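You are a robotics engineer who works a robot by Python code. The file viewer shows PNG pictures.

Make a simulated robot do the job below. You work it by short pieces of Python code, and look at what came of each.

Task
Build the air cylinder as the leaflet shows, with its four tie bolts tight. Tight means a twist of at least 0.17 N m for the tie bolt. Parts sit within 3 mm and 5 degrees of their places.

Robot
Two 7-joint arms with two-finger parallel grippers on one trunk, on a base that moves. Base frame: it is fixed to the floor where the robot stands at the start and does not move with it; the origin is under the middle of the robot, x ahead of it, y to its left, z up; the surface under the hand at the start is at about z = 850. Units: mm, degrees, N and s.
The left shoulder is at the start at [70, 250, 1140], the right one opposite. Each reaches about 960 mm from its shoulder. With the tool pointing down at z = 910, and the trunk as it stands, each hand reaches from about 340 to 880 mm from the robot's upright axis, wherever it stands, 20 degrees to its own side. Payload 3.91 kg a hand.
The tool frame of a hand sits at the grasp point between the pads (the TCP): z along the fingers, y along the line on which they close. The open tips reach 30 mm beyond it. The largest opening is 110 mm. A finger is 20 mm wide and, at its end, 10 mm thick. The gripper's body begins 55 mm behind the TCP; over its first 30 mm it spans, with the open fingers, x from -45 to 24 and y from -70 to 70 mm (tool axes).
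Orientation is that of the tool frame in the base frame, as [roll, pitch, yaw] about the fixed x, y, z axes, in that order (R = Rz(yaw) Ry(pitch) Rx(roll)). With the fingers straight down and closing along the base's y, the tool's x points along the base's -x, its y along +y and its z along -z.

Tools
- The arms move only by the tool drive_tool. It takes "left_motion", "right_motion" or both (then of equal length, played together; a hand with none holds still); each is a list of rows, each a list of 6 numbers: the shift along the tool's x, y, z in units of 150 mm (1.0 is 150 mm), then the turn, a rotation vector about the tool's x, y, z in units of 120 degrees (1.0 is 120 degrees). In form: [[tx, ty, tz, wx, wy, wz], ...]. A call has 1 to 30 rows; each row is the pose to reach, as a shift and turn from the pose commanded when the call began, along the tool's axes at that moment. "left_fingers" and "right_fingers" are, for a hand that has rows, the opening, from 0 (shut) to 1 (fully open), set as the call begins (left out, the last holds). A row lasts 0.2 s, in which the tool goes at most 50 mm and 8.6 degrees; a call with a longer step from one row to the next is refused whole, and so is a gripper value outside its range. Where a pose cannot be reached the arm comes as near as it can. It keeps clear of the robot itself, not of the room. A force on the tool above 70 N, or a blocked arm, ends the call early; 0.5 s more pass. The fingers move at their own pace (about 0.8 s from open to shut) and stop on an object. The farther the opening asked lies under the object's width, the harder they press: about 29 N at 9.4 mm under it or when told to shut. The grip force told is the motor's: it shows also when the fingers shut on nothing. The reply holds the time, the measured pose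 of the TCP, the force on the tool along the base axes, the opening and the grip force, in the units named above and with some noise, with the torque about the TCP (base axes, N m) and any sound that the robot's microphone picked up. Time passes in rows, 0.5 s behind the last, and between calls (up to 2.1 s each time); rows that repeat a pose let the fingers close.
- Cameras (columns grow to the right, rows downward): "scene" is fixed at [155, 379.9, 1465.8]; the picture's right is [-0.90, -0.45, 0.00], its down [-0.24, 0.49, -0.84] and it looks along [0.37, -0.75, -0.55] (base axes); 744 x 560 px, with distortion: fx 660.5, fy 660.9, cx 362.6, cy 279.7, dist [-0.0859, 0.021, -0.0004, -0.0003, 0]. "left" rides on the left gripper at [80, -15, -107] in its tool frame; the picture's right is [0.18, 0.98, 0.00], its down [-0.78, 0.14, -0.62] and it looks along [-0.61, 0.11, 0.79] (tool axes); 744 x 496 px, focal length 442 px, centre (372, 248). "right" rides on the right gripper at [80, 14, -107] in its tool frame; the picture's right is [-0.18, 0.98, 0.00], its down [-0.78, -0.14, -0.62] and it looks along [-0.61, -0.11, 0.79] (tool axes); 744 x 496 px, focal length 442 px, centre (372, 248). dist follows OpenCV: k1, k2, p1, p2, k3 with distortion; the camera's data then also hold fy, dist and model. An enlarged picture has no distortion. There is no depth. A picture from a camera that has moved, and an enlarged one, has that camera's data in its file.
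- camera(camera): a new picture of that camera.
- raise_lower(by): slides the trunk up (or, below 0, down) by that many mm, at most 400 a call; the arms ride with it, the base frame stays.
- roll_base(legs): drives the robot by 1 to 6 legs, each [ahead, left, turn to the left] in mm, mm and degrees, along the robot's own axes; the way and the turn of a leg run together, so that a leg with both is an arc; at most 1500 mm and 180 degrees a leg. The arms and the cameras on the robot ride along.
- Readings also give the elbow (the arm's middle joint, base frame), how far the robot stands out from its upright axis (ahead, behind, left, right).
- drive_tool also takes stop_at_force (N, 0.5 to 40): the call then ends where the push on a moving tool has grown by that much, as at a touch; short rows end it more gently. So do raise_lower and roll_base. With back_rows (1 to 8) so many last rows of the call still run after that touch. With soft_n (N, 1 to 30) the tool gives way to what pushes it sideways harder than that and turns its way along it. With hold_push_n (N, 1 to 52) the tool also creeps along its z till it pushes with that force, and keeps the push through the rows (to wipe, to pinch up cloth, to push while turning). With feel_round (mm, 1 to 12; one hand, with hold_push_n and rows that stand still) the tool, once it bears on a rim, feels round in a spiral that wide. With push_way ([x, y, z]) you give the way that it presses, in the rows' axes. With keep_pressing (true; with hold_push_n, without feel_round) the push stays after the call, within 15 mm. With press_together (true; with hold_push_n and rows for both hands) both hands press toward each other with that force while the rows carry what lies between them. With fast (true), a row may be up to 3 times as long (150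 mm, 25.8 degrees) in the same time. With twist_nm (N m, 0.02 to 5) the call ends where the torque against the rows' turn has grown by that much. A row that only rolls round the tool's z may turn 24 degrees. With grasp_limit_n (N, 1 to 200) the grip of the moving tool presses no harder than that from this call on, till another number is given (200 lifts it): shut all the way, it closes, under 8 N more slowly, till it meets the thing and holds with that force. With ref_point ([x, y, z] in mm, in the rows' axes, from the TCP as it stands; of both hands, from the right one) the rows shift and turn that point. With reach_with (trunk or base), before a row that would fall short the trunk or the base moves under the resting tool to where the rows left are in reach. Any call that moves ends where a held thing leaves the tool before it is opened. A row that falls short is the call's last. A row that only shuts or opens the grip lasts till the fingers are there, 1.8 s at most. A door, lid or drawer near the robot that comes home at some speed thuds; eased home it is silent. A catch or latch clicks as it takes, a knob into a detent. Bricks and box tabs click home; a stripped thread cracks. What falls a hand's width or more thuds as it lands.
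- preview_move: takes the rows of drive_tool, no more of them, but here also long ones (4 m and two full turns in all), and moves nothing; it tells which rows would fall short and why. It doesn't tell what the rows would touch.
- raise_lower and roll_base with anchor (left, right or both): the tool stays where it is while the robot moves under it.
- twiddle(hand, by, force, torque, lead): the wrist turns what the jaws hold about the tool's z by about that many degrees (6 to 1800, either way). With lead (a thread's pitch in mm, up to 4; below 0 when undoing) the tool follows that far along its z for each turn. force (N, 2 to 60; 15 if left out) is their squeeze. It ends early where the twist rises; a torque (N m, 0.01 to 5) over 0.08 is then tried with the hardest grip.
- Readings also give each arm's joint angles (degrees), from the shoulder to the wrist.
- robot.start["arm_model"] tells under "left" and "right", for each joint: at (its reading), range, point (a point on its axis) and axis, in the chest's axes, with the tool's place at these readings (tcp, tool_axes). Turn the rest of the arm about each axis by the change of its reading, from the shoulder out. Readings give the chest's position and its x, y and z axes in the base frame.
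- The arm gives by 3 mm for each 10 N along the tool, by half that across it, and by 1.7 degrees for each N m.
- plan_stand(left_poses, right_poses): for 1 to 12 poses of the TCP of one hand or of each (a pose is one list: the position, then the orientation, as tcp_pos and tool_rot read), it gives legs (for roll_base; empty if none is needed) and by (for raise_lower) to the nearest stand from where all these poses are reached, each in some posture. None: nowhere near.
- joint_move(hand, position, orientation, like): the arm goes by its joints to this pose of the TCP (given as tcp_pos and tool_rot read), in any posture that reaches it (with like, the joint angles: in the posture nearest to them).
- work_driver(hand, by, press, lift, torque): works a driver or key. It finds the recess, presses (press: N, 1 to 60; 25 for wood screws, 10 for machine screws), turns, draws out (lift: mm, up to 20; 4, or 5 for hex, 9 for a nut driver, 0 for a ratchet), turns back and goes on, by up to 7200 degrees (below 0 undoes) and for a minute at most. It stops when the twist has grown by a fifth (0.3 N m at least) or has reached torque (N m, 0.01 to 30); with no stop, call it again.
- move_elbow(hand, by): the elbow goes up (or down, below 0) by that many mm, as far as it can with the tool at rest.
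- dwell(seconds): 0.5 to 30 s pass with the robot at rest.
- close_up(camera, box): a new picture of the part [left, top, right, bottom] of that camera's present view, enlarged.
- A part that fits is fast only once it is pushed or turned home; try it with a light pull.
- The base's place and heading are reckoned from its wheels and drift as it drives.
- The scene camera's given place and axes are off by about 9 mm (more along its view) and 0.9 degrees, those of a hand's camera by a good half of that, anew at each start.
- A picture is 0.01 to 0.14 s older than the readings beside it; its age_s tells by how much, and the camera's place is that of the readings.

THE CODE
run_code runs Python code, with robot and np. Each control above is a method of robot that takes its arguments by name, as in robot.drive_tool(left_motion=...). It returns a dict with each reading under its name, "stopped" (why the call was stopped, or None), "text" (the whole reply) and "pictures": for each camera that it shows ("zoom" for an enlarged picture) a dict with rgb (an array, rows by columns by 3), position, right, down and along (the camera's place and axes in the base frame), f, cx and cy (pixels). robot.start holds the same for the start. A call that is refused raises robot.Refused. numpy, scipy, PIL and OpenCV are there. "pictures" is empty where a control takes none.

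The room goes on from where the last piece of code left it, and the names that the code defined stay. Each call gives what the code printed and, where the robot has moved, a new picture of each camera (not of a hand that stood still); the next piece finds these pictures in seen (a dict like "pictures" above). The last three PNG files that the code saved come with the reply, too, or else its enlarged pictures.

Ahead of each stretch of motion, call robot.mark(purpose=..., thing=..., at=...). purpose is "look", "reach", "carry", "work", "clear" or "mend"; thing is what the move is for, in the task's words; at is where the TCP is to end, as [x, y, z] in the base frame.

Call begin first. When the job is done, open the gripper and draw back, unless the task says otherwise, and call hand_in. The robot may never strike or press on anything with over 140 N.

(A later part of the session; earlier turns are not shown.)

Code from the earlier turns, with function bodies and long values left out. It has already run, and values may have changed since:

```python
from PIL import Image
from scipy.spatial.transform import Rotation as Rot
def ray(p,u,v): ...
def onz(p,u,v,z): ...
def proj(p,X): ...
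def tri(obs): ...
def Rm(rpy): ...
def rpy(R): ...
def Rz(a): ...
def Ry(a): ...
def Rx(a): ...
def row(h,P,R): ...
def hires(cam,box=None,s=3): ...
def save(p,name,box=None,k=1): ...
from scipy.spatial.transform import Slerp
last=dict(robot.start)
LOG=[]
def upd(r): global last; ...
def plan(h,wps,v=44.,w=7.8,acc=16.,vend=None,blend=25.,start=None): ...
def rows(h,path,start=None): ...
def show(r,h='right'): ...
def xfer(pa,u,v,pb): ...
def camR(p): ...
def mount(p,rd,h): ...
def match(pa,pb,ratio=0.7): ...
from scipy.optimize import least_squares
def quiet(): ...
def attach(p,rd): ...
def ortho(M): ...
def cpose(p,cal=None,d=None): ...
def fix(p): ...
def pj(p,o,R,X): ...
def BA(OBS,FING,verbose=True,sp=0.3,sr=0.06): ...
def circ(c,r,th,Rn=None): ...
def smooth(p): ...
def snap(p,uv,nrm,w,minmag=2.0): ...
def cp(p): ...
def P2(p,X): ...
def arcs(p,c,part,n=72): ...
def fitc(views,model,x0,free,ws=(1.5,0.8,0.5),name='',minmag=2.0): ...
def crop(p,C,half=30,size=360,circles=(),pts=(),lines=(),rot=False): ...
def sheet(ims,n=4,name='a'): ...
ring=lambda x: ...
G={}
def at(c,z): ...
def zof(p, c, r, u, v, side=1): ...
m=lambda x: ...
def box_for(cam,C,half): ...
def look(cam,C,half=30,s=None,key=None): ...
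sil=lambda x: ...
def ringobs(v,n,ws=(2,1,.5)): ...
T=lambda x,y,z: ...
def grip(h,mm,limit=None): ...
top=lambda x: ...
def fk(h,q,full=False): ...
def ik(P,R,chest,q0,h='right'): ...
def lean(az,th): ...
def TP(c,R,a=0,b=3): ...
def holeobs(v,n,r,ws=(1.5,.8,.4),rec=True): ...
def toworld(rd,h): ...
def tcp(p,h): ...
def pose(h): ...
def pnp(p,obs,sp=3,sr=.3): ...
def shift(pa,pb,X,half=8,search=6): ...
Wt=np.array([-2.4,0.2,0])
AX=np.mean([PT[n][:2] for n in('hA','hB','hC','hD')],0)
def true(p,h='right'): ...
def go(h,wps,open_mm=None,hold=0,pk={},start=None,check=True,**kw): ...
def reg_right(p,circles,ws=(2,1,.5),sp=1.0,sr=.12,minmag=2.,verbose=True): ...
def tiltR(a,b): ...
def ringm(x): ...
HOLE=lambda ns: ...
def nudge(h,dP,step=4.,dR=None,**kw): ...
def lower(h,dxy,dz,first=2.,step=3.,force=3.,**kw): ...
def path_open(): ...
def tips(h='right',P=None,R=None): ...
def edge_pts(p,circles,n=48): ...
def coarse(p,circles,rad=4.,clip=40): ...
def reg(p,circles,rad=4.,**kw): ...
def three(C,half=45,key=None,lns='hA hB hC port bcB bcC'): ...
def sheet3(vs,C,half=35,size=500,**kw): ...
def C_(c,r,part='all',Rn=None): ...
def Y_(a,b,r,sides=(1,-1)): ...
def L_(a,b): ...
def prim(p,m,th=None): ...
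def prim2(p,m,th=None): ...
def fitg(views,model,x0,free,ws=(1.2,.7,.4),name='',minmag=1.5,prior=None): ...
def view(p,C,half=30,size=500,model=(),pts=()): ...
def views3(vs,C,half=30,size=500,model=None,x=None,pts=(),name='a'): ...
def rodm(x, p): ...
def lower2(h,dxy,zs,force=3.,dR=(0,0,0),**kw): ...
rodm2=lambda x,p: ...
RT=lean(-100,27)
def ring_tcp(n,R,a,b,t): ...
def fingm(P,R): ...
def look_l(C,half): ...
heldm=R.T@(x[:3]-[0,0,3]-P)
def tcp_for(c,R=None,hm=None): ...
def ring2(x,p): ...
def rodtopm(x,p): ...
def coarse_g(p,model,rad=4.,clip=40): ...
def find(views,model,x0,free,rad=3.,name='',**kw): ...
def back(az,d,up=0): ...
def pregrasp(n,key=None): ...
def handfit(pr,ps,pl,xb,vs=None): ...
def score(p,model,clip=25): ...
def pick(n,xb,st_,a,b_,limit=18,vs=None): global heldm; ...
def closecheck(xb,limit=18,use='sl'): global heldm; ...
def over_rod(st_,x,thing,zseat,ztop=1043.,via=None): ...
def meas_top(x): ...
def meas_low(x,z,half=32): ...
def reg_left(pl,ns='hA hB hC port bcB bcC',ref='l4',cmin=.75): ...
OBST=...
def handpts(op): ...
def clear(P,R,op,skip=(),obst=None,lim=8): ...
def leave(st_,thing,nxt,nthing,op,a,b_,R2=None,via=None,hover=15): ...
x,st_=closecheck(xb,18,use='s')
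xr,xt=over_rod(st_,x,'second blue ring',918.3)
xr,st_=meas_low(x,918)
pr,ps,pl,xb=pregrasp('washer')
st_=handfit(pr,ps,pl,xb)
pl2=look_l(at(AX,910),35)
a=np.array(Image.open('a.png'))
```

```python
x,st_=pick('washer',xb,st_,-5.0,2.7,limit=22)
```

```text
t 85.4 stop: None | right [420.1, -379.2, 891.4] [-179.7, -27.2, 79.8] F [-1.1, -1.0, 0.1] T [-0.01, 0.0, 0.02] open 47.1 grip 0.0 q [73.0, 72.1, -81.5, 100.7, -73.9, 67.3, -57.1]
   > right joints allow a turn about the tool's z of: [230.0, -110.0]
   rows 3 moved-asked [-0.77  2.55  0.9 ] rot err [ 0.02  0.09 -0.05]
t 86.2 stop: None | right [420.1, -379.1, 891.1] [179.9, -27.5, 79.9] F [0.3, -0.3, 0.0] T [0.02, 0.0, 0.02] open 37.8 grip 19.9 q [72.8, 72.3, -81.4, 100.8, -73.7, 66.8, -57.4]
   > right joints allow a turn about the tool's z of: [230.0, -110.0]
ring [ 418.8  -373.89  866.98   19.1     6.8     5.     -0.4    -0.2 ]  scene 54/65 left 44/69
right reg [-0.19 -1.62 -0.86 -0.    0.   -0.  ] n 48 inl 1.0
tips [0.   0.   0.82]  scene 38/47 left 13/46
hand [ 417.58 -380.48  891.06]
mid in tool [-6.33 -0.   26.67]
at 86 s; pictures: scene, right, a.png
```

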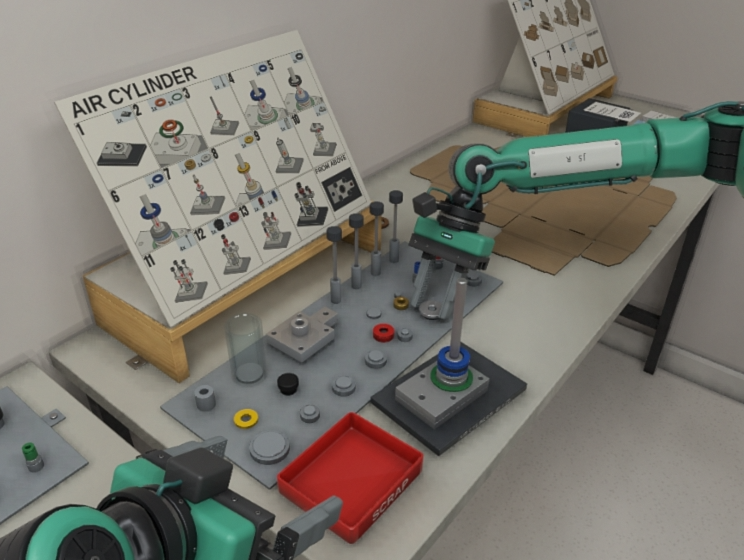

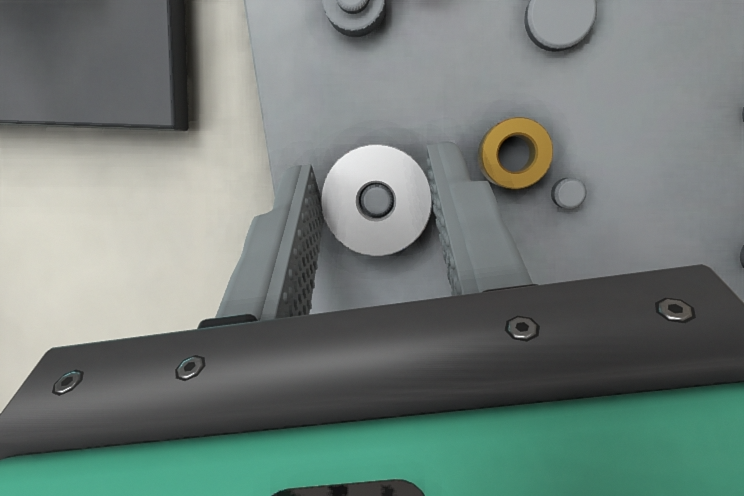

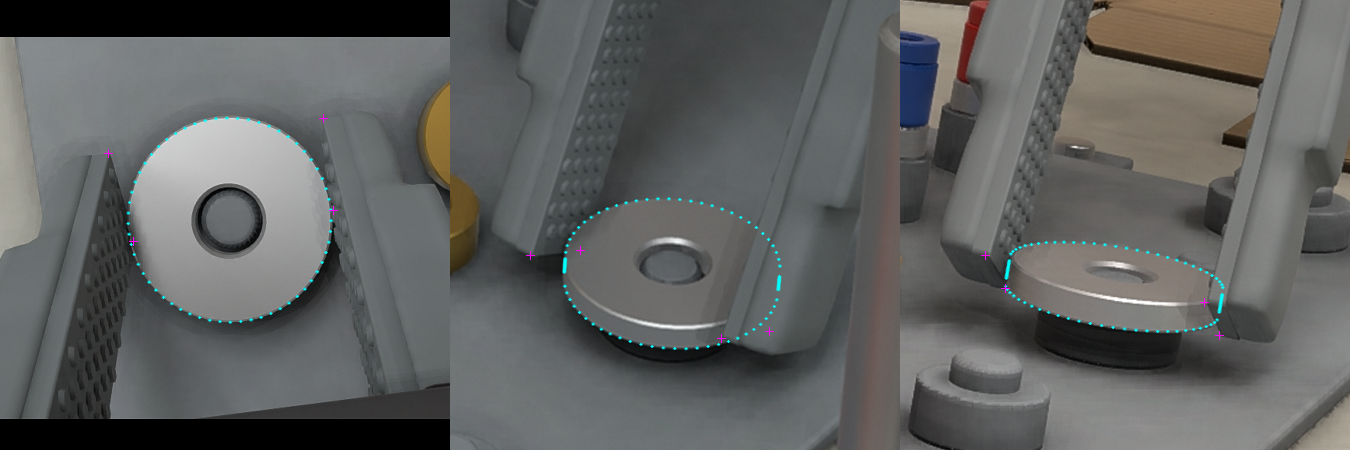

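```python
xr,xt=over_rod(st_,x,'washer',923.8,ztop=1043)
```

```text
t 88.9 stop: None | right [333.1, -229.5, 1070.5] [-179.9, -26.7, 80.0] F [-0.4, 0.3, 0.6] T [0.0, -0.02, -0.01] open 37.6 grip 19.8 q [89.9, 66.7, -73.8, 123.9, -71.1, 78.3, -21.5]
   > right joints allow a turn about the tool's z of: [190.0, -150.0]
   rows 11 moved-asked [-1.55  0.86  0.82] rot err [-0.28  0.14  0.05]
right reg [ 0.15 -0.76  0.58 -0.03 -0.01 -0.01] n 104 inl 0.88
ring [ 332.06 -223.6  1047.12   19.1     6.8     5.     -2.07    0.68]  right 60/60 scene 43/58 left 55/78
rod top [ 333.35 -225.   1033.93]  right 24/42 scene 21/32 left 61/61
ring-rod [-1.28  1.4  13.19] rod-axis [0.1  0.37] held [-6.01  0.11 26.59]
at 89 s; pictures: scene, right, a.png
```

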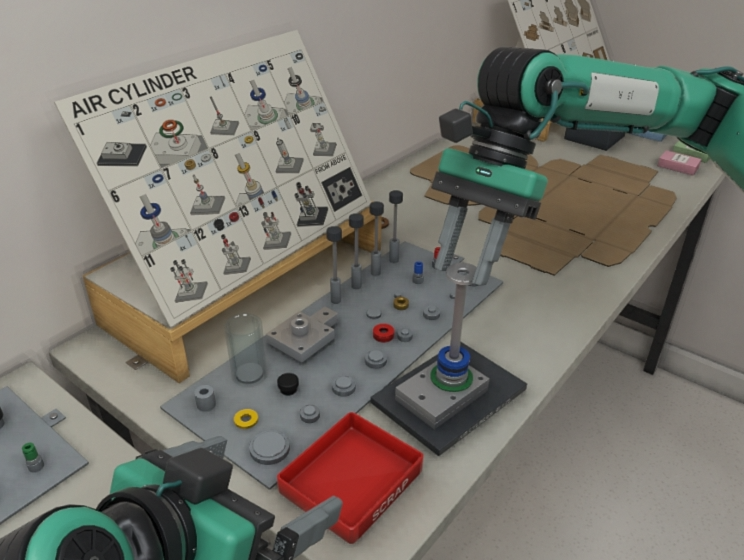

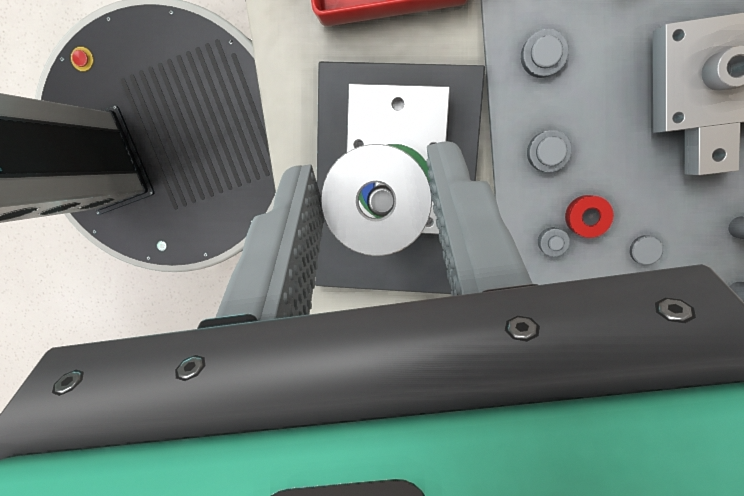

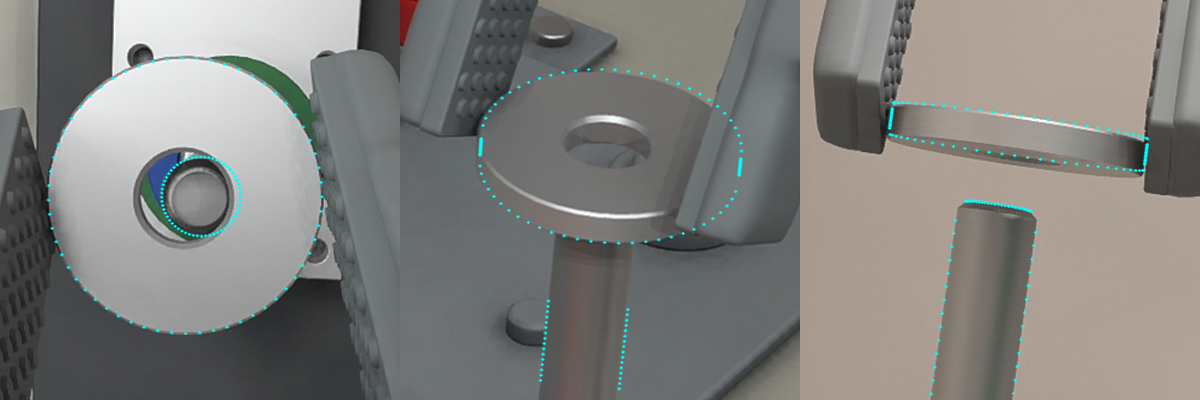

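```python
off=np.array([xr[0]-333.3,xr[1]+225.2])
r=lower2('right',-off,[1.5,3.5,5.5,7.5,9.5,11.5,14.5,18],force=3)
xr,xt=meas_top(x) if r['stopped'] else (None,None)
if not r['stopped']:
    C=at(AX,1028);pr=look('right',C,45);ps=look('scene',C,40);pl=look_l(C,40)
    reg(pr,HOLE('port hA hB'));P,R=true(pr);c=P+R@heldm;print('washer mid',c,c[:2]-AX)
    views3((pr,ps,pl),C,30,400)
```

```text
t 90.8 stop: None | right [334.3, -232.0, 1052.0] [-179.9, -26.7, 80.0] F [-0.2, 0.9, 0.1] T [-0.01, -0.01, -0.02] open 37.6 grip 19.7 q [87.8, 67.3, -74.6, 124.4, -72.9, 76.6, -22.4]
   > right joints allow a turn about the tool's z of: [200.0, -150.0]
   moved [  1.2  -2.5 -18.5] asked [ 1.24 -1.6 ] -18
right reg [-0.26  0.12  0.06  0.01  0.01 -0.05] n 121 inl 0.95
washer mid [ 332.7  -225.43 1025.4 ] [-0.55 -0.07]
at 91 s; pictures: scene, right, a.png
```

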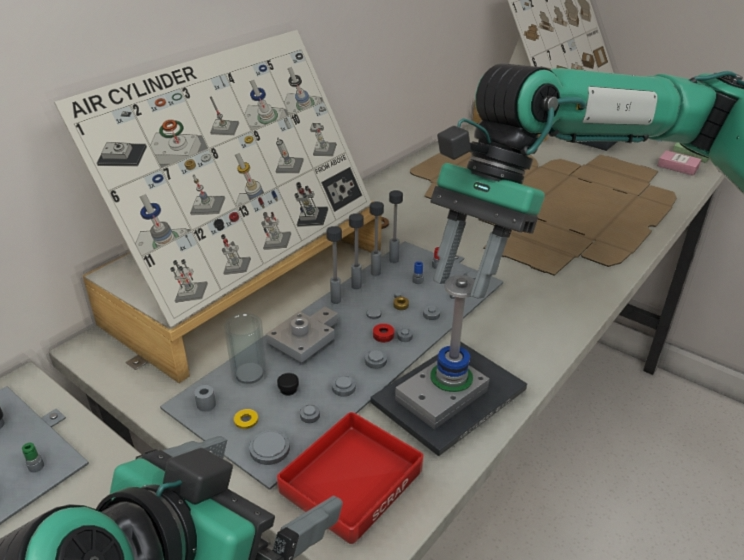

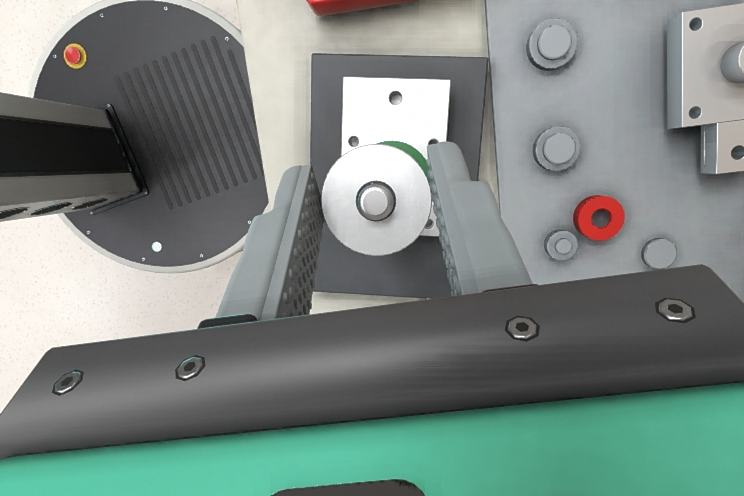

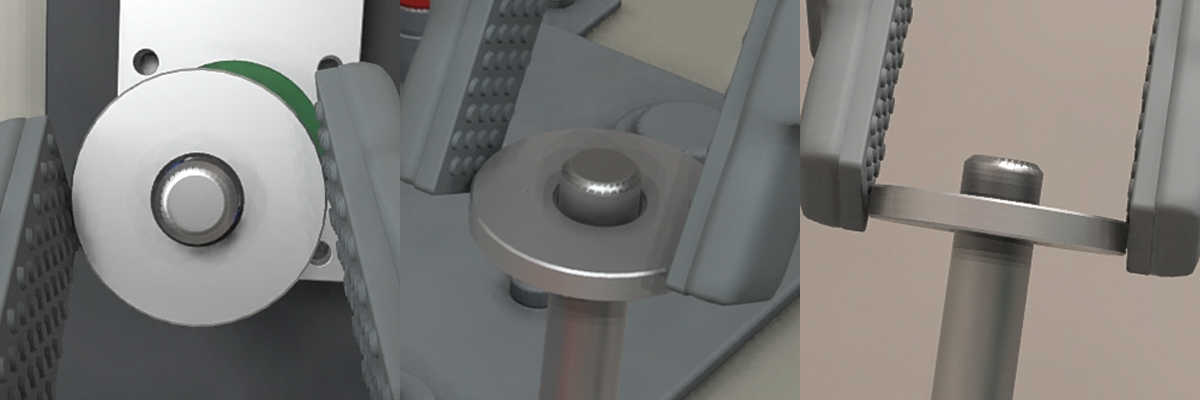

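```python
r=lower2('right',(0.2,-0.2),list(np.linspace(4.9,98.3,20)),force=4,soft_n=2)
xr,st_=meas_low(x,925)
```

```text
t 95.2 stop: None | right [333.9, -233.1, 953.7] [-179.9, -26.7, 80.0] F [-0.5, 0.0, -0.4] T [0.04, 0.03, -0.02] open 37.6 grip 19.3 q [77.2, 68.3, -79.3, 125.4, -83.3, 67.2, -25.4]
   > right joints allow a turn about the tool's z of: [200.0, -140.0]
   moved [ -0.4  -1.1 -98.3] asked (0.2, -0.2) -98.3
right reg [ 0.56  0.76 -0.05  0.02 -0.01 -0.07] n 107 inl 0.86
ring [ 333.37 -225.63  929.48   19.1     6.8     5.     -0.62    0.25]  right 43/50 scene 40/61 left 72/86
off [ 0.12 -0.26] held [-6.06  0.2  26.81]
at 95 s; pictures: scene, right, a.png
```

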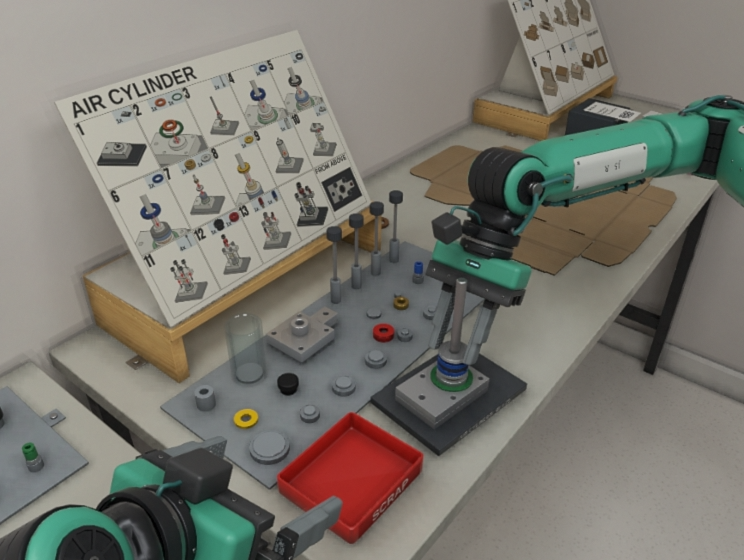

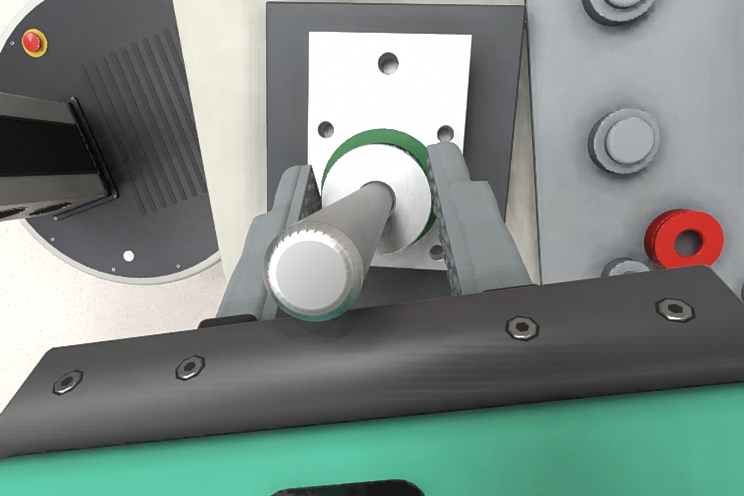

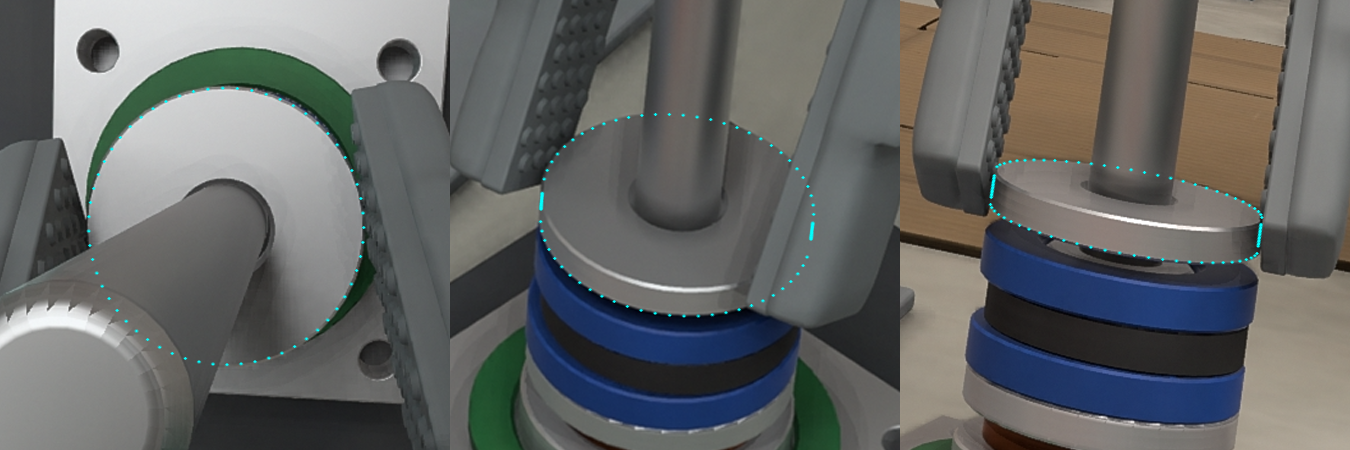

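```python
del OBST['blue2'],OBST['washer'];OBST['wpost']=(G['washer'],12.7,865)
G['brass'][3]=12;G['brass'][5]=9.2
for h_ in(0,15,47): print(h_,clear(ring_tcp('brass',RT,-5.3,2.8,9.2)+[0,0,h_],RT,45 if h_ else 33,skip=('brass',),lim=20))
leave(st_,'washer','brass','brass bush',45,-5.3,2.8)
pr,ps,pl,xb=pregrasp('brass');st_=handfit(pr,ps,pl,xb)
```

```text
0 {'pB': 5.7, 'disc': 18.0, 'bolt2': 15.1, 'bolt3': 10.3, 'wpost': 9.6}
15 {'pB': 14.0, 'bolt2': 15.1, 'bolt3': 10.3, 'wpost': 5.4}
47 {'bolt2': 19.2, 'bolt3': 10.3}
t 95.9 stop: None | right [335.8, -231.1, 954.0] [-179.9, -26.7, 80.0] F [-0.1, 0.7, 0.5] T [-0.02, 0.0, 0.01] open 44.6 grip 0.0 q [77.2, 68.3, -79.2, 125.3, -83.2, 67.3, -25.5]
   > right joints allow a turn about the tool's z of: [200.0, -140.0]
t 98.3 stop: None | right [472.1, -381.5, 899.1] [180.0, -27.1, 80.3] F [0.4, -0.2, -0.6] T [0.0, -0.02, 0.01] open 44.6 grip 0.1 q [72.7, 65.4, -78.0, 91.0, -74.0, 71.4, -59.8]
   > right joints allow a turn about the tool's z of: [230.0, -110.0]
   rows 10 moved-asked [ 0.05 -0.26 -0.72] rot err [ 0.12 -0.03  0.23]
brass [ 469.02 -373.83  863.1    12.      6.63    9.2     0.      0.  ]  scene 56/86 left 73/90
ring moved [-0.64  0.8   0.94]
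right reg [-0.71 -0.13  3.65 -0.    0.    0.  ] n 48 inl 1.0
tips [ 0.    0.   -2.43]  scene 39/48 left 34/48
hand [ 468.78 -381.52  900.33]
at 98 s; pictures: scene, right, a.png
```

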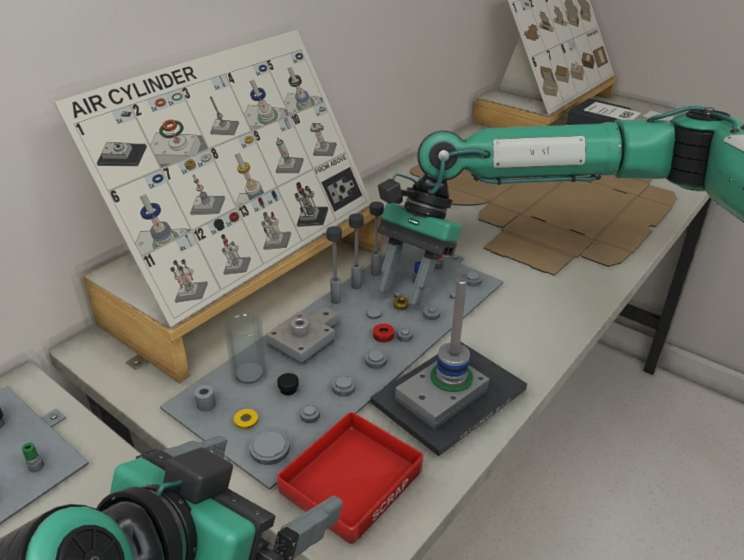

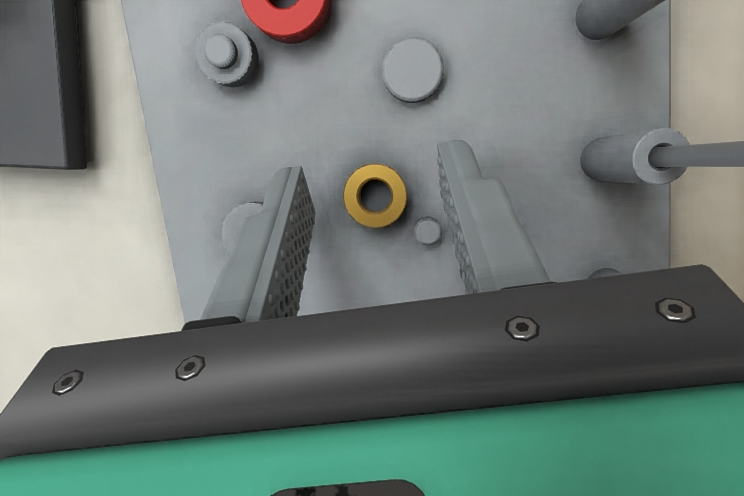

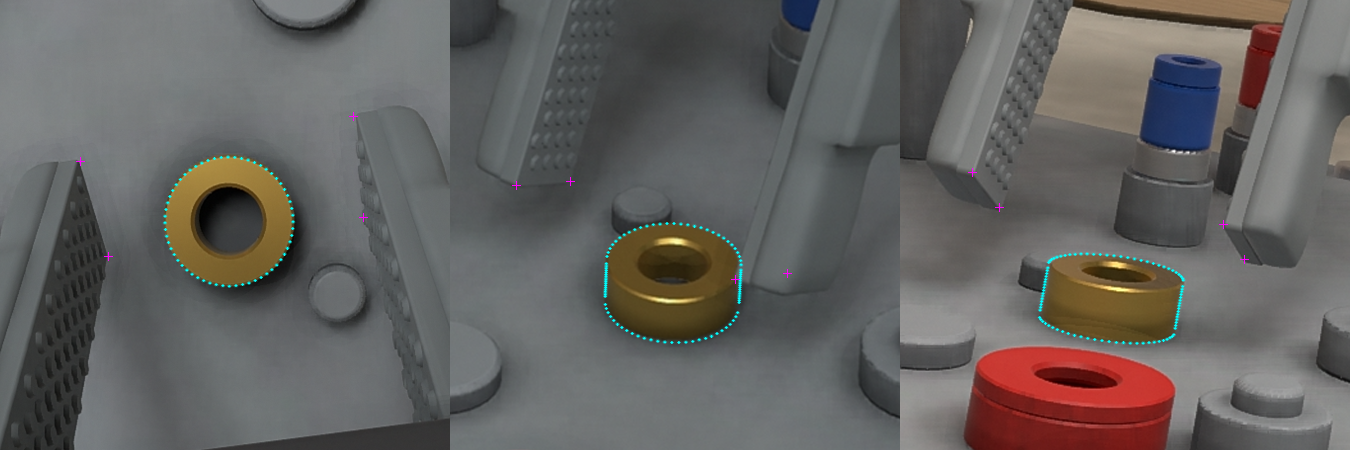

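```python
xb[3]=11.8
g1=xb[:3]-[0,0,xb[5]/2]-st_[1]@np.array([-5.5,0,30.3-1.7])
go('right',[(g1,st_[1])],start=st_,open_mm=33,pk=dict(acc=5))
x,st_=closecheck(xb,22)
```

```text
t 100.0 stop: None | right [470.3, -381.9, 886.5] [-179.9, -27.1, 80.3] F [-0.2, -1.0, 0.2] T [0.03, -0.02, -0.02] open 32.6 grip 0.1 q [71.4, 65.3, -78.3, 90.7, -74.4, 70.1, -60.4]
   > right joints allow a turn about the tool's z of: [230.0, -110.0]
   rows 4 moved-asked [-0.67 -0.07  1.26] rot err [0.01 0.09 0.05]
t 101.0 stop: None | right [470.6, -381.5, 886.5] [-180.0, -26.9, 80.3] F [0.2, -0.1, -0.5] T [-0.01, -0.05, 0.06] open 22.4 grip 20.3 q [71.5, 65.2, -78.3, 90.8, -74.6, 70.2, -60.2]
   > right joints allow a turn about the tool's z of: [230.0, -110.0]
ring [ 469.54 -373.69  862.97   11.8     6.63    9.2    -0.28    1.05]  scene 55/66 left 65/81
right reg [ 0.04  0.02 -0.77 -0.   -0.   -0.  ] n 47 inl 0.91
tips [0.   0.   0.48]  scene 27/44 left 40/47
hand [ 468.29 -381.26  886.21]
mid in tool [-5.75 -0.04 28.3 ]
at 101 s; pictures: scene, right, a.png
```

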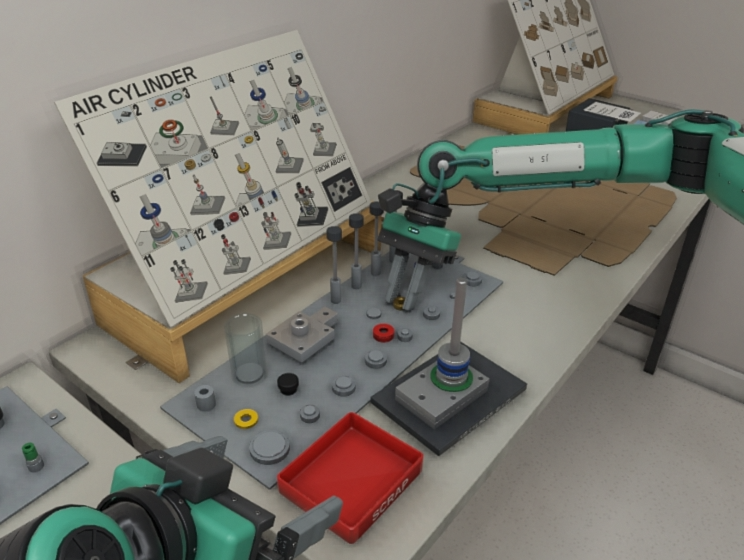

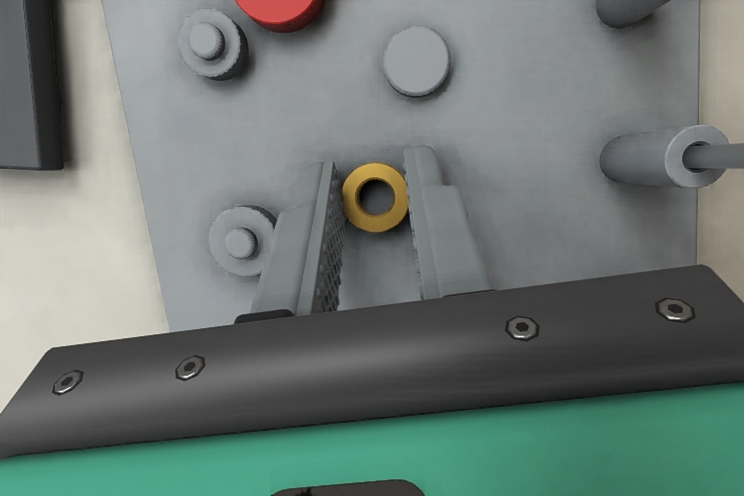

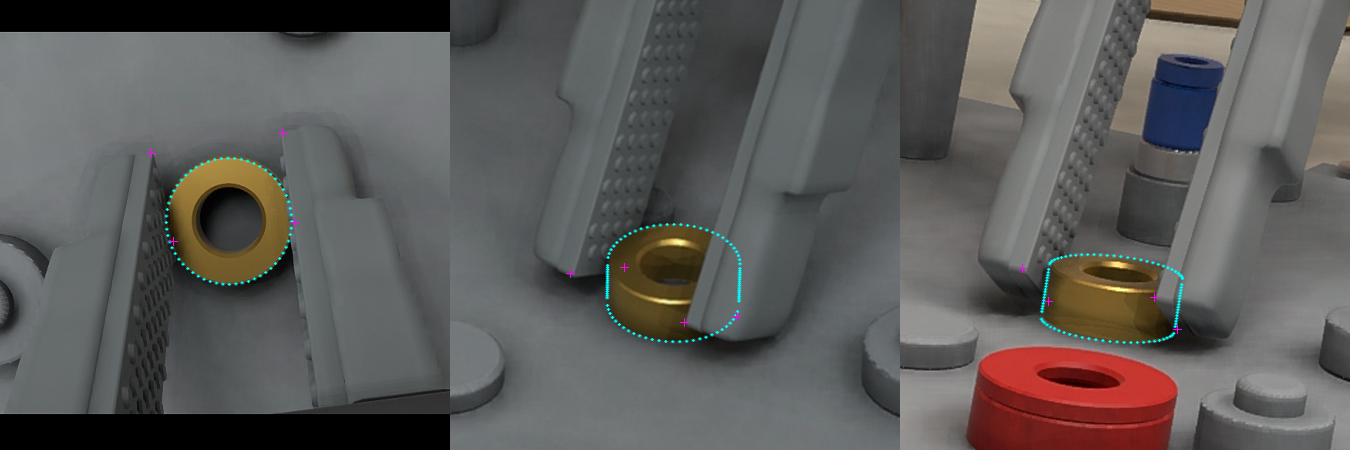

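```python
xr,xt=over_rod(st_,x,'brass bush',931,ztop=1045)
```

```text
t 103.9 stop: None | right [334.4, -232.9, 1074.8] [-179.9, -27.0, 79.7] F [0.2, -0.4, -1.1] T [-0.02, 0.02, -0.03] open 22.4 grip 20.3 q [88.9, 66.9, -72.2, 123.7, -71.0, 79.0, -21.6]
   > right joints allow a turn about the tool's z of: [190.0, -150.0]
   rows 12 moved-asked [0.13 0.32 1.68] rot err [ 0.02  0.09 -0.25]
right reg [-0.45 -0.61 -1.   -0.04  0.02 -0.04] n 136 inl 0.95
ring [ 333.27 -225.58 1050.39   11.8     6.63    9.2    -0.01    0.02]  right 46/53 scene 60/67 left 69/90
rod top [ 333.4  -225.51 1033.93]  right 48/59 scene 15/32 left 61/61
ring-rod [-0.13 -0.07 16.46] rod-axis [ 0.16 -0.15] held [-5.64  0.36 28.56]
at 104 s; pictures: scene, right, a.png
```

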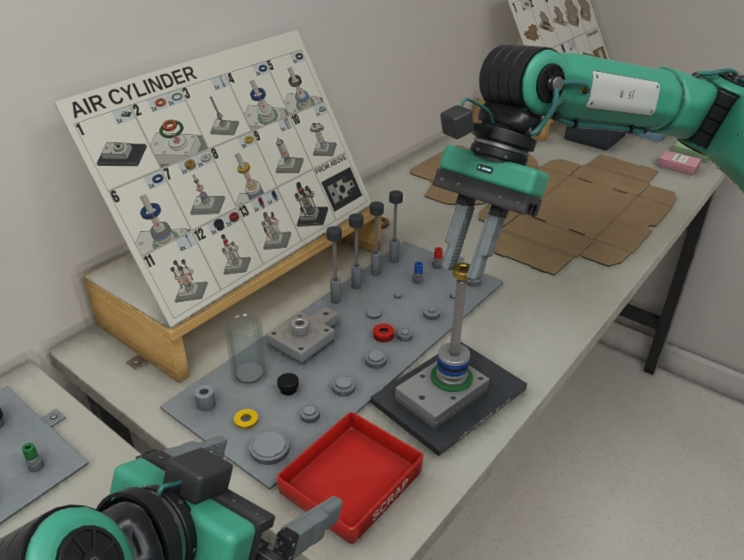

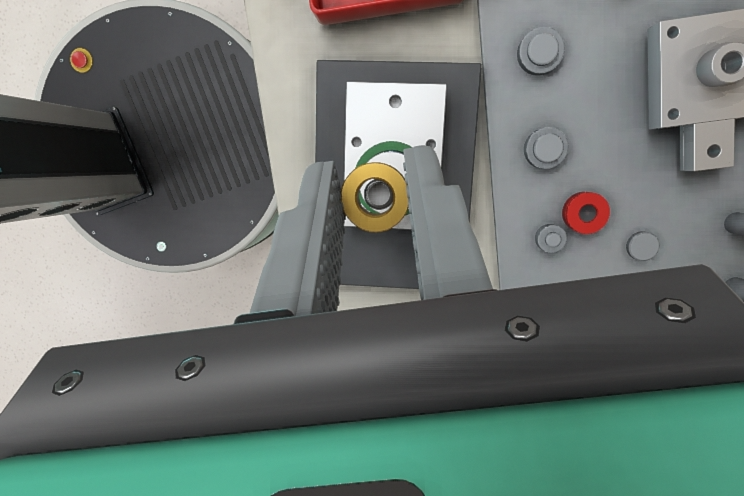

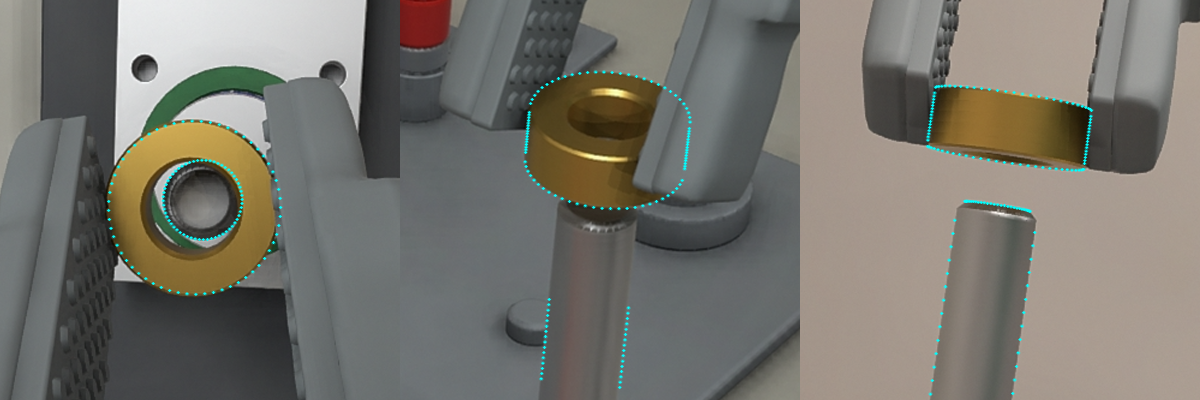

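```python
zs=[2.5,5,7,9,11,14]+list(np.linspace(14,114,21)[1:])
r=lower2('right',(0.1,0.),zs,force=4,soft_n=2)
xr,st_=meas_low(x,930)
```

```text
t 109.5 stop: None | right [334.5, -233.1, 959.2] [-179.9, -27.0, 79.7] F [0.0, 0.4, -0.7] T [-0.02, 0.01, -0.04] open 22.4 grip 20.4 q [76.5, 68.6, -77.6, 125.6, -83.0, 68.0, -25.3]
   > right joints allow a turn about the tool's z of: [190.0, -140.0]
   moved [   0.1   -0.2 -115.6] asked (0.1, 0.0) -114.0
right reg [-0.28 -0.62 -0.27 -0.01  0.    0.01] n 103 inl 1.0
ring [ 333.6  -225.49  935.43   11.8     6.63    9.2    -0.79    2.35]  right 40/46 scene 39/54 left 56/81
off [ 0.36 -0.13] held [-5.43  0.38 28.77]
at 110 s; pictures: scene, right, a.png
```

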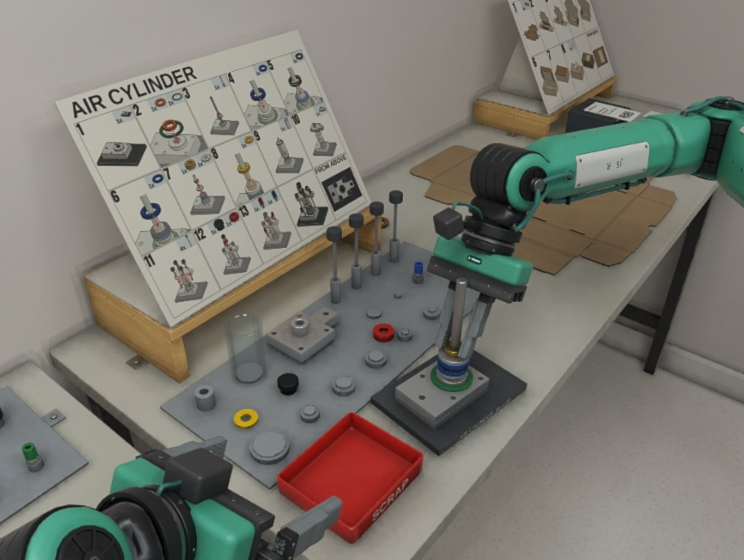

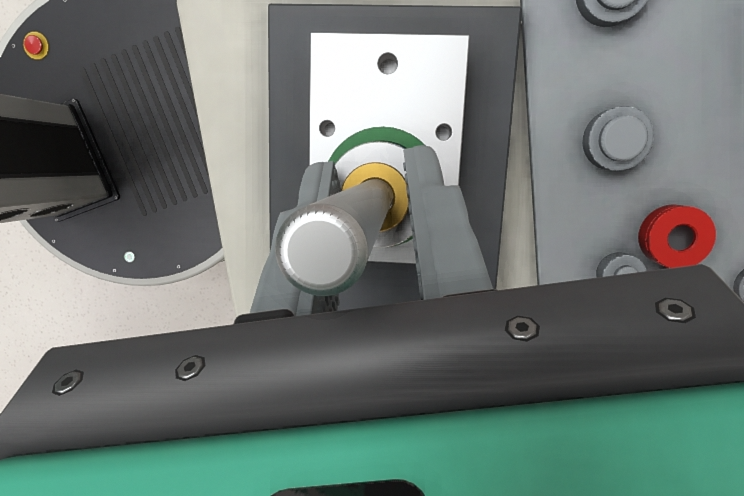

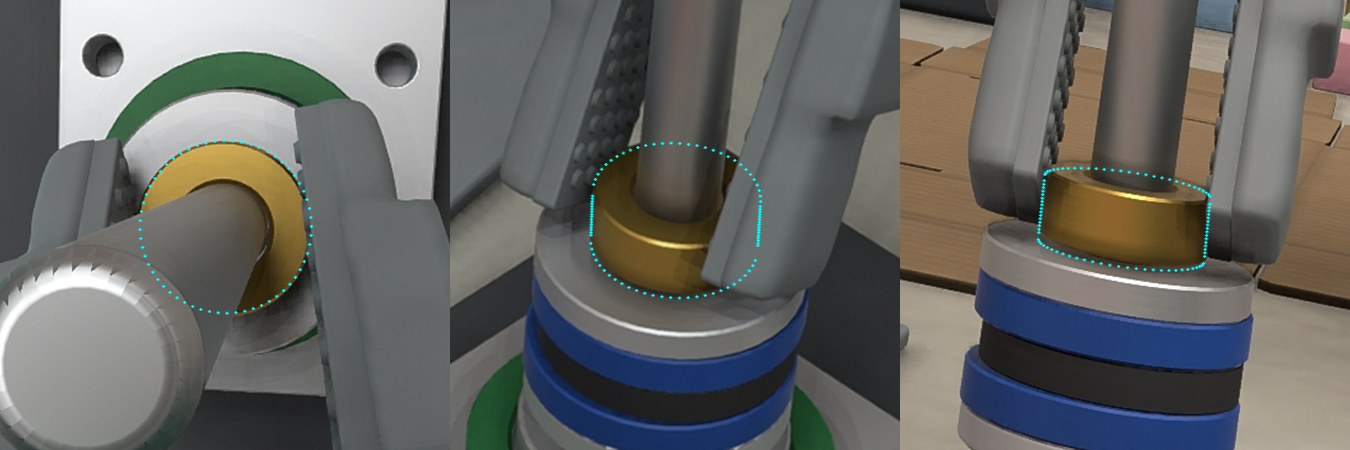

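```python
del OBST['brass']
G['yellow'][:3]=[542.4,-68.5,858.2];G['yellow'][3]=15;G['yellow'][5]=5
for az in(-60,-75,-85,-100):
    R=lean(az,0);print(az,clear(at(G['yellow'],884),R,40,skip=('yellow',),lim=15))
for l in LOG[-45:]:
    if l['time'] in (22.6,24.4,35.5,49.4,101.0,109.5): print(l['time'],l['right_tcp_pos'],l['right_elbow'])
def armclear(P,R,obst,q0=None,elz=None):
    """least distance of the forearm and upper arm axes to obstacle points, for the posture near q0"""
    ch=np.array(last['chest position'])+Wt;q0=np.array(q0 if q0 is not None else last['right_joint angles'])
    def res(q):
        p,Rt,pts,ax=fk('right',q,True)
        return np.r_[p+ch-P,Rot.from_matrix(ortho(Rt)@R.T).as_rotvec(degrees=True)*3,0.3*(pts[3][2]+ch[2]-elz),1e-4*(q-q0)]
    q=least_squares(res,q0).x;pts=fk('right',q,True)[2]+ch
    A=np.linspace(pts[3],pts[5],60);return q.round(0),pts[3].round(0),pts[5].round(0),[round(float(np.linalg.norm(A-o,axis=1).min()),0) for o in obst]
for elz in (1070,1100,1130):
    print(armclear(at(G['yellow'],884),lean(-80,0),[at(AX,1034)],elz=elz))
```

```text
-60 {'rodholder': 12.3}
-75 {'tube': 12.5, 'gpost': 8.3, 'rodholder': 9.8}
-85 {'tube': 10.0, 'gpost': 4.7, 'rodholder': 11.0}
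-100 {'tube': 12.9, 'gpost': 2.7, 'rodholder': 9.9}
22.6 [478.1, -109.8, 908.9] [285.8, -427.9, 1098.5]
24.4 [477.6, -108.5, 893.3] [286.9, -430.3, 1089.7]
35.5 [605.0, -66.7, 993.5] [329.1, -315.9, 1144.4]
49.4 [463.2, -181.0, 894.5] [201.1, -544.9, 1085.8]
101.0 [470.6, -381.5, 886.5] [112.1, -605.8, 1092.9]
109.5 [334.5, -233.1, 959.2] [94.0, -616.5, 1112.9]
(array([  77.,   18.,  -81.,   73., -103.,   91.,  -46.]), array([ 309., -356., 1070.]), array([ 542.,  -68., 1074.]), [73.0])
(array([ 82.,  19., -89.,  73., -96.,  86., -45.]), array([ 313., -358., 1100.]), array([ 542.,  -68., 1074.]), [88.0])
(array([ 87.,  18., -97.,  73., -90.,  81., -45.]), array([ 316., -357., 1130.]), array([ 542.,  -68., 1074.]), [103.0])
at 110 s; pictures: none, as the robot has not moved
```

```python
P,R=st_;RY=lean(-78,0);y=G['yellow']
robot.mark(purpose='clear',thing='brass bush',at=list(P+back(-100,48,12)))
grip('right',42)
robot.mark(purpose='reach',thing='yellow ring',at=list(at(y,884)))
sl=Slerp([0,1],Rot.from_matrix([RT,RY]))
go('right',[(P+back(-100,50,12),RT),([425,-270,992],sl(.2).as_matrix()),([522,-105,980],sl(.9).as_matrix()),(at(y,950),RY),(at(y,900),RY)],start=(P,R),pk=dict(blend=20,acc=12))
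C=y[:3]+[0,0,10]
pr=look('right',y[:3],45,key='r20');ps=look('scene',C,42)
def ring3(x,p):
    Rn=tiltR(x[6],x[7]);u=Rn[:,2];c=x[:3];b=c-u*x[5];up=p['position'][2]>c[2]
    return [C_(c-u*.2,x[3],'far' if up else 'near',Rn),C_(b+u*.2,x[3],'near' if up else 'far',Rn)]
xb=find([ps],ring3,list(y)+[0,0],[0,1],rad=1.5,name='yellow')
def handfit2(pr,ps,xb,vs=None,extra=[]):
    reg(pr,[(xb[:3]-[0,0,.2],xb[3],'far'),(xb[:3]-[0,0,xb[5]-.2],xb[3],'near')]+extra,sp=2)
    P,R=true(pr);fm=fingm(P,R);vs=vs or [ps];v=(xb[:3]-pr['position']);v=v/v[2]
    f2=lambda x,p:fm(v*x[0],p)
    best=max(np.arange(-3,3.1,.25),key=lambda z:sum(score(p,f2([z],p)) for p in vs))
    x=fitg(vs,f2,[best],[0],name='tips',ws=(.5,.4),minmag=1);P=P+v*x[0]
    views3([pr]+vs,xb[:3]+[0,0,8],40,450,ring3,xb,pts=tips('right',P,R));print('hand',P,'reading',pose('right')[0]);return P,R
st_=handfit2(pr,ps,xb)
```

```text
t 110.1 stop: None | right [334.5, -232.6, 959.5] [-179.8, -27.0, 79.6] F [-0.5, 0.3, -0.2] T [-0.01, -0.03, 0.01] open 42.4 grip 0.1 q [76.5, 68.5, -77.6, 125.6, -83.0, 68.0, -25.2]
   > right joints allow a turn about the tool's z of: [190.0, -140.0]
t 114.0 stop: None | right [545.2, -66.7, 900.3] [179.7, -0.1, 101.8] F [0.0, 0.3, 1.1] T [-0.02, -0.02, -0.02] open 42.4 grip 0.0 q [84.3, 19.3, -88.5, 75.3, -95.5, 87.8, -45.8]
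   > right joints allow a turn about the tool's z of: [220.0, -120.0]
   rows 14 moved-asked [ 0.12  0.88 -0.27] rot err [ 0.13 -0.36 -0.13]
yellow [542.41 -68.77 858.2   15.     6.71   5.     0.     0.  ]  scene 45/51
right reg [-0.36 -0.14  0.44 -0.   -0.   -0.  ] n 45 inl 0.93
tips [1.76]  scene 35/42
hand [542.39 -65.75 902.5 ] reading [542.8 -66.5 900.3]
at 114 s; pictures: scene, right, a.png
```

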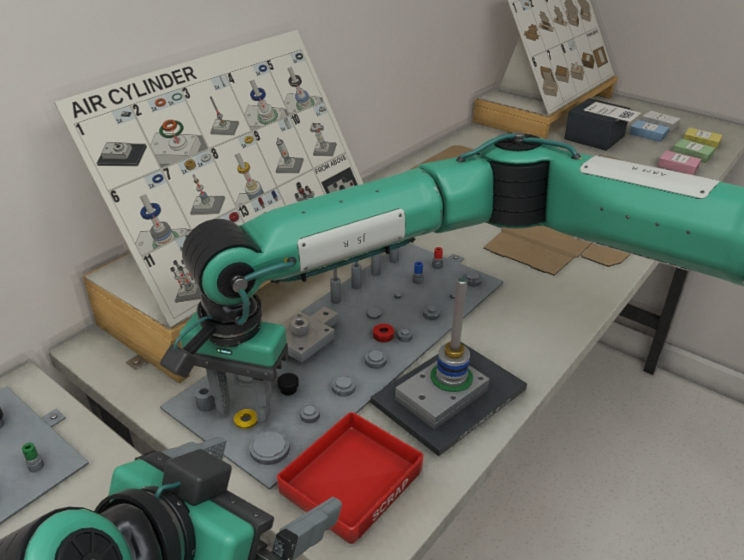

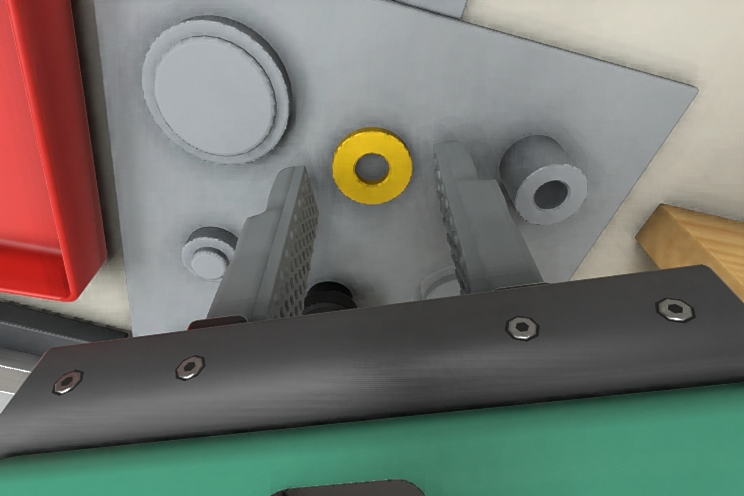

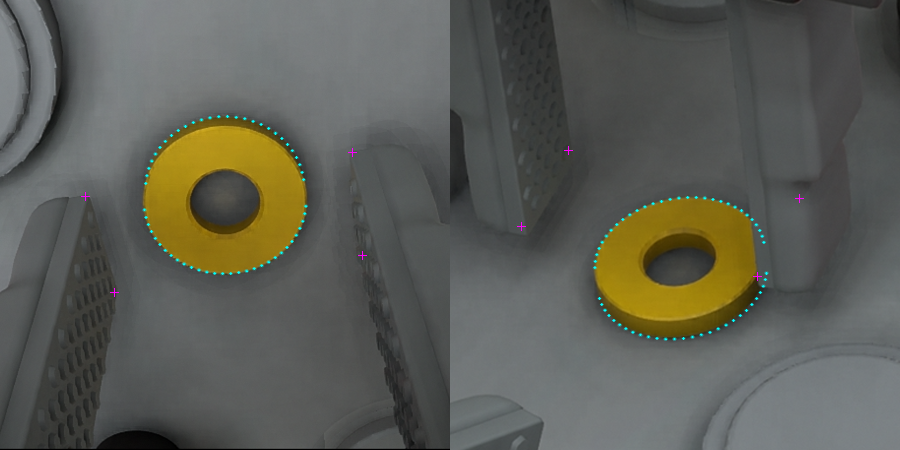

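```python
P,R=true(pr);d=at(xb,884.0)-P;print(d)
r=lower2('right',d[:2],[4,9,-d[2]-3.5,-d[2]-1.5,-d[2]],force=2.5)
grip('right',0,20)
pr=look('right',xb[:3],36);ps=look('scene',xb[:3],35)
x=find([ps],ring3,xb,[0,1],rad=1.5,name='yellow')
reg(pr,[(x[:3]-[0,0,.2],x[3],'far'),(x[:3]-[0,0,x[5]-.2],x[3],'near')],sp=2);P,R=true(pr);heldm=R.T@(x[:3]-[0,0,2.5]-P);print(P,heldm)
views3([pr,ps],xb[:3],30,450,ring3,x,pts=tips('right',P,R));st_=(P,R)
```

```text
[ -0.02  -2.12 -16.74]
t 115.8 stop: stopped in row 5 (right hand): the force on the tool changed by as much as was asked; the commanded pose now lies on the row's line, as far along as the tool got | right [545.2, -69.3, 884.7] [179.8, 0.0, 101.9] F [0.0, -1.0, 0.0] T [0.02, 0.01, -0.01] open 42.4 grip 0.3 q [83.2, 19.5, -89.1, 75.0, -96.2, 86.7, -46.2]
   > right joints allow a turn about the tool's z of: [220.0, -120.0]
   > stopped in row 5 (right hand): the force on the tool changed by as much as was asked; the commanded pose now lies on the row's line, as far along as the tool got
   moved [  0.   -2.6 -15.6] asked [-0.02 -2.12] -16.740815044992246
t 116.9 stop: None | right [545.2, -69.7, 884.6] [180.0, 0.1, 102.1] F [0.3, 0.7, -0.8] T [-0.05, 0.01, 0.02] open 28.0 grip 17.0 q [83.2, 19.5, -89.1, 74.8, -96.1, 86.9, -46.6]
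   > right joints allow a turn about the tool's z of: [220.0, -120.0]
yellow [542.9  -69.28 858.2   15.     6.71   5.     0.     0.  ]  scene 36/48
right reg [ 0.58 -1.76 -0.89  0.01 -0.01 -0.  ] n 44 inl 0.93
[543.38 -71.26 883.71] [ 2.08 -0.06 28.  ]
at 117 s; pictures: scene, right, a.png
```

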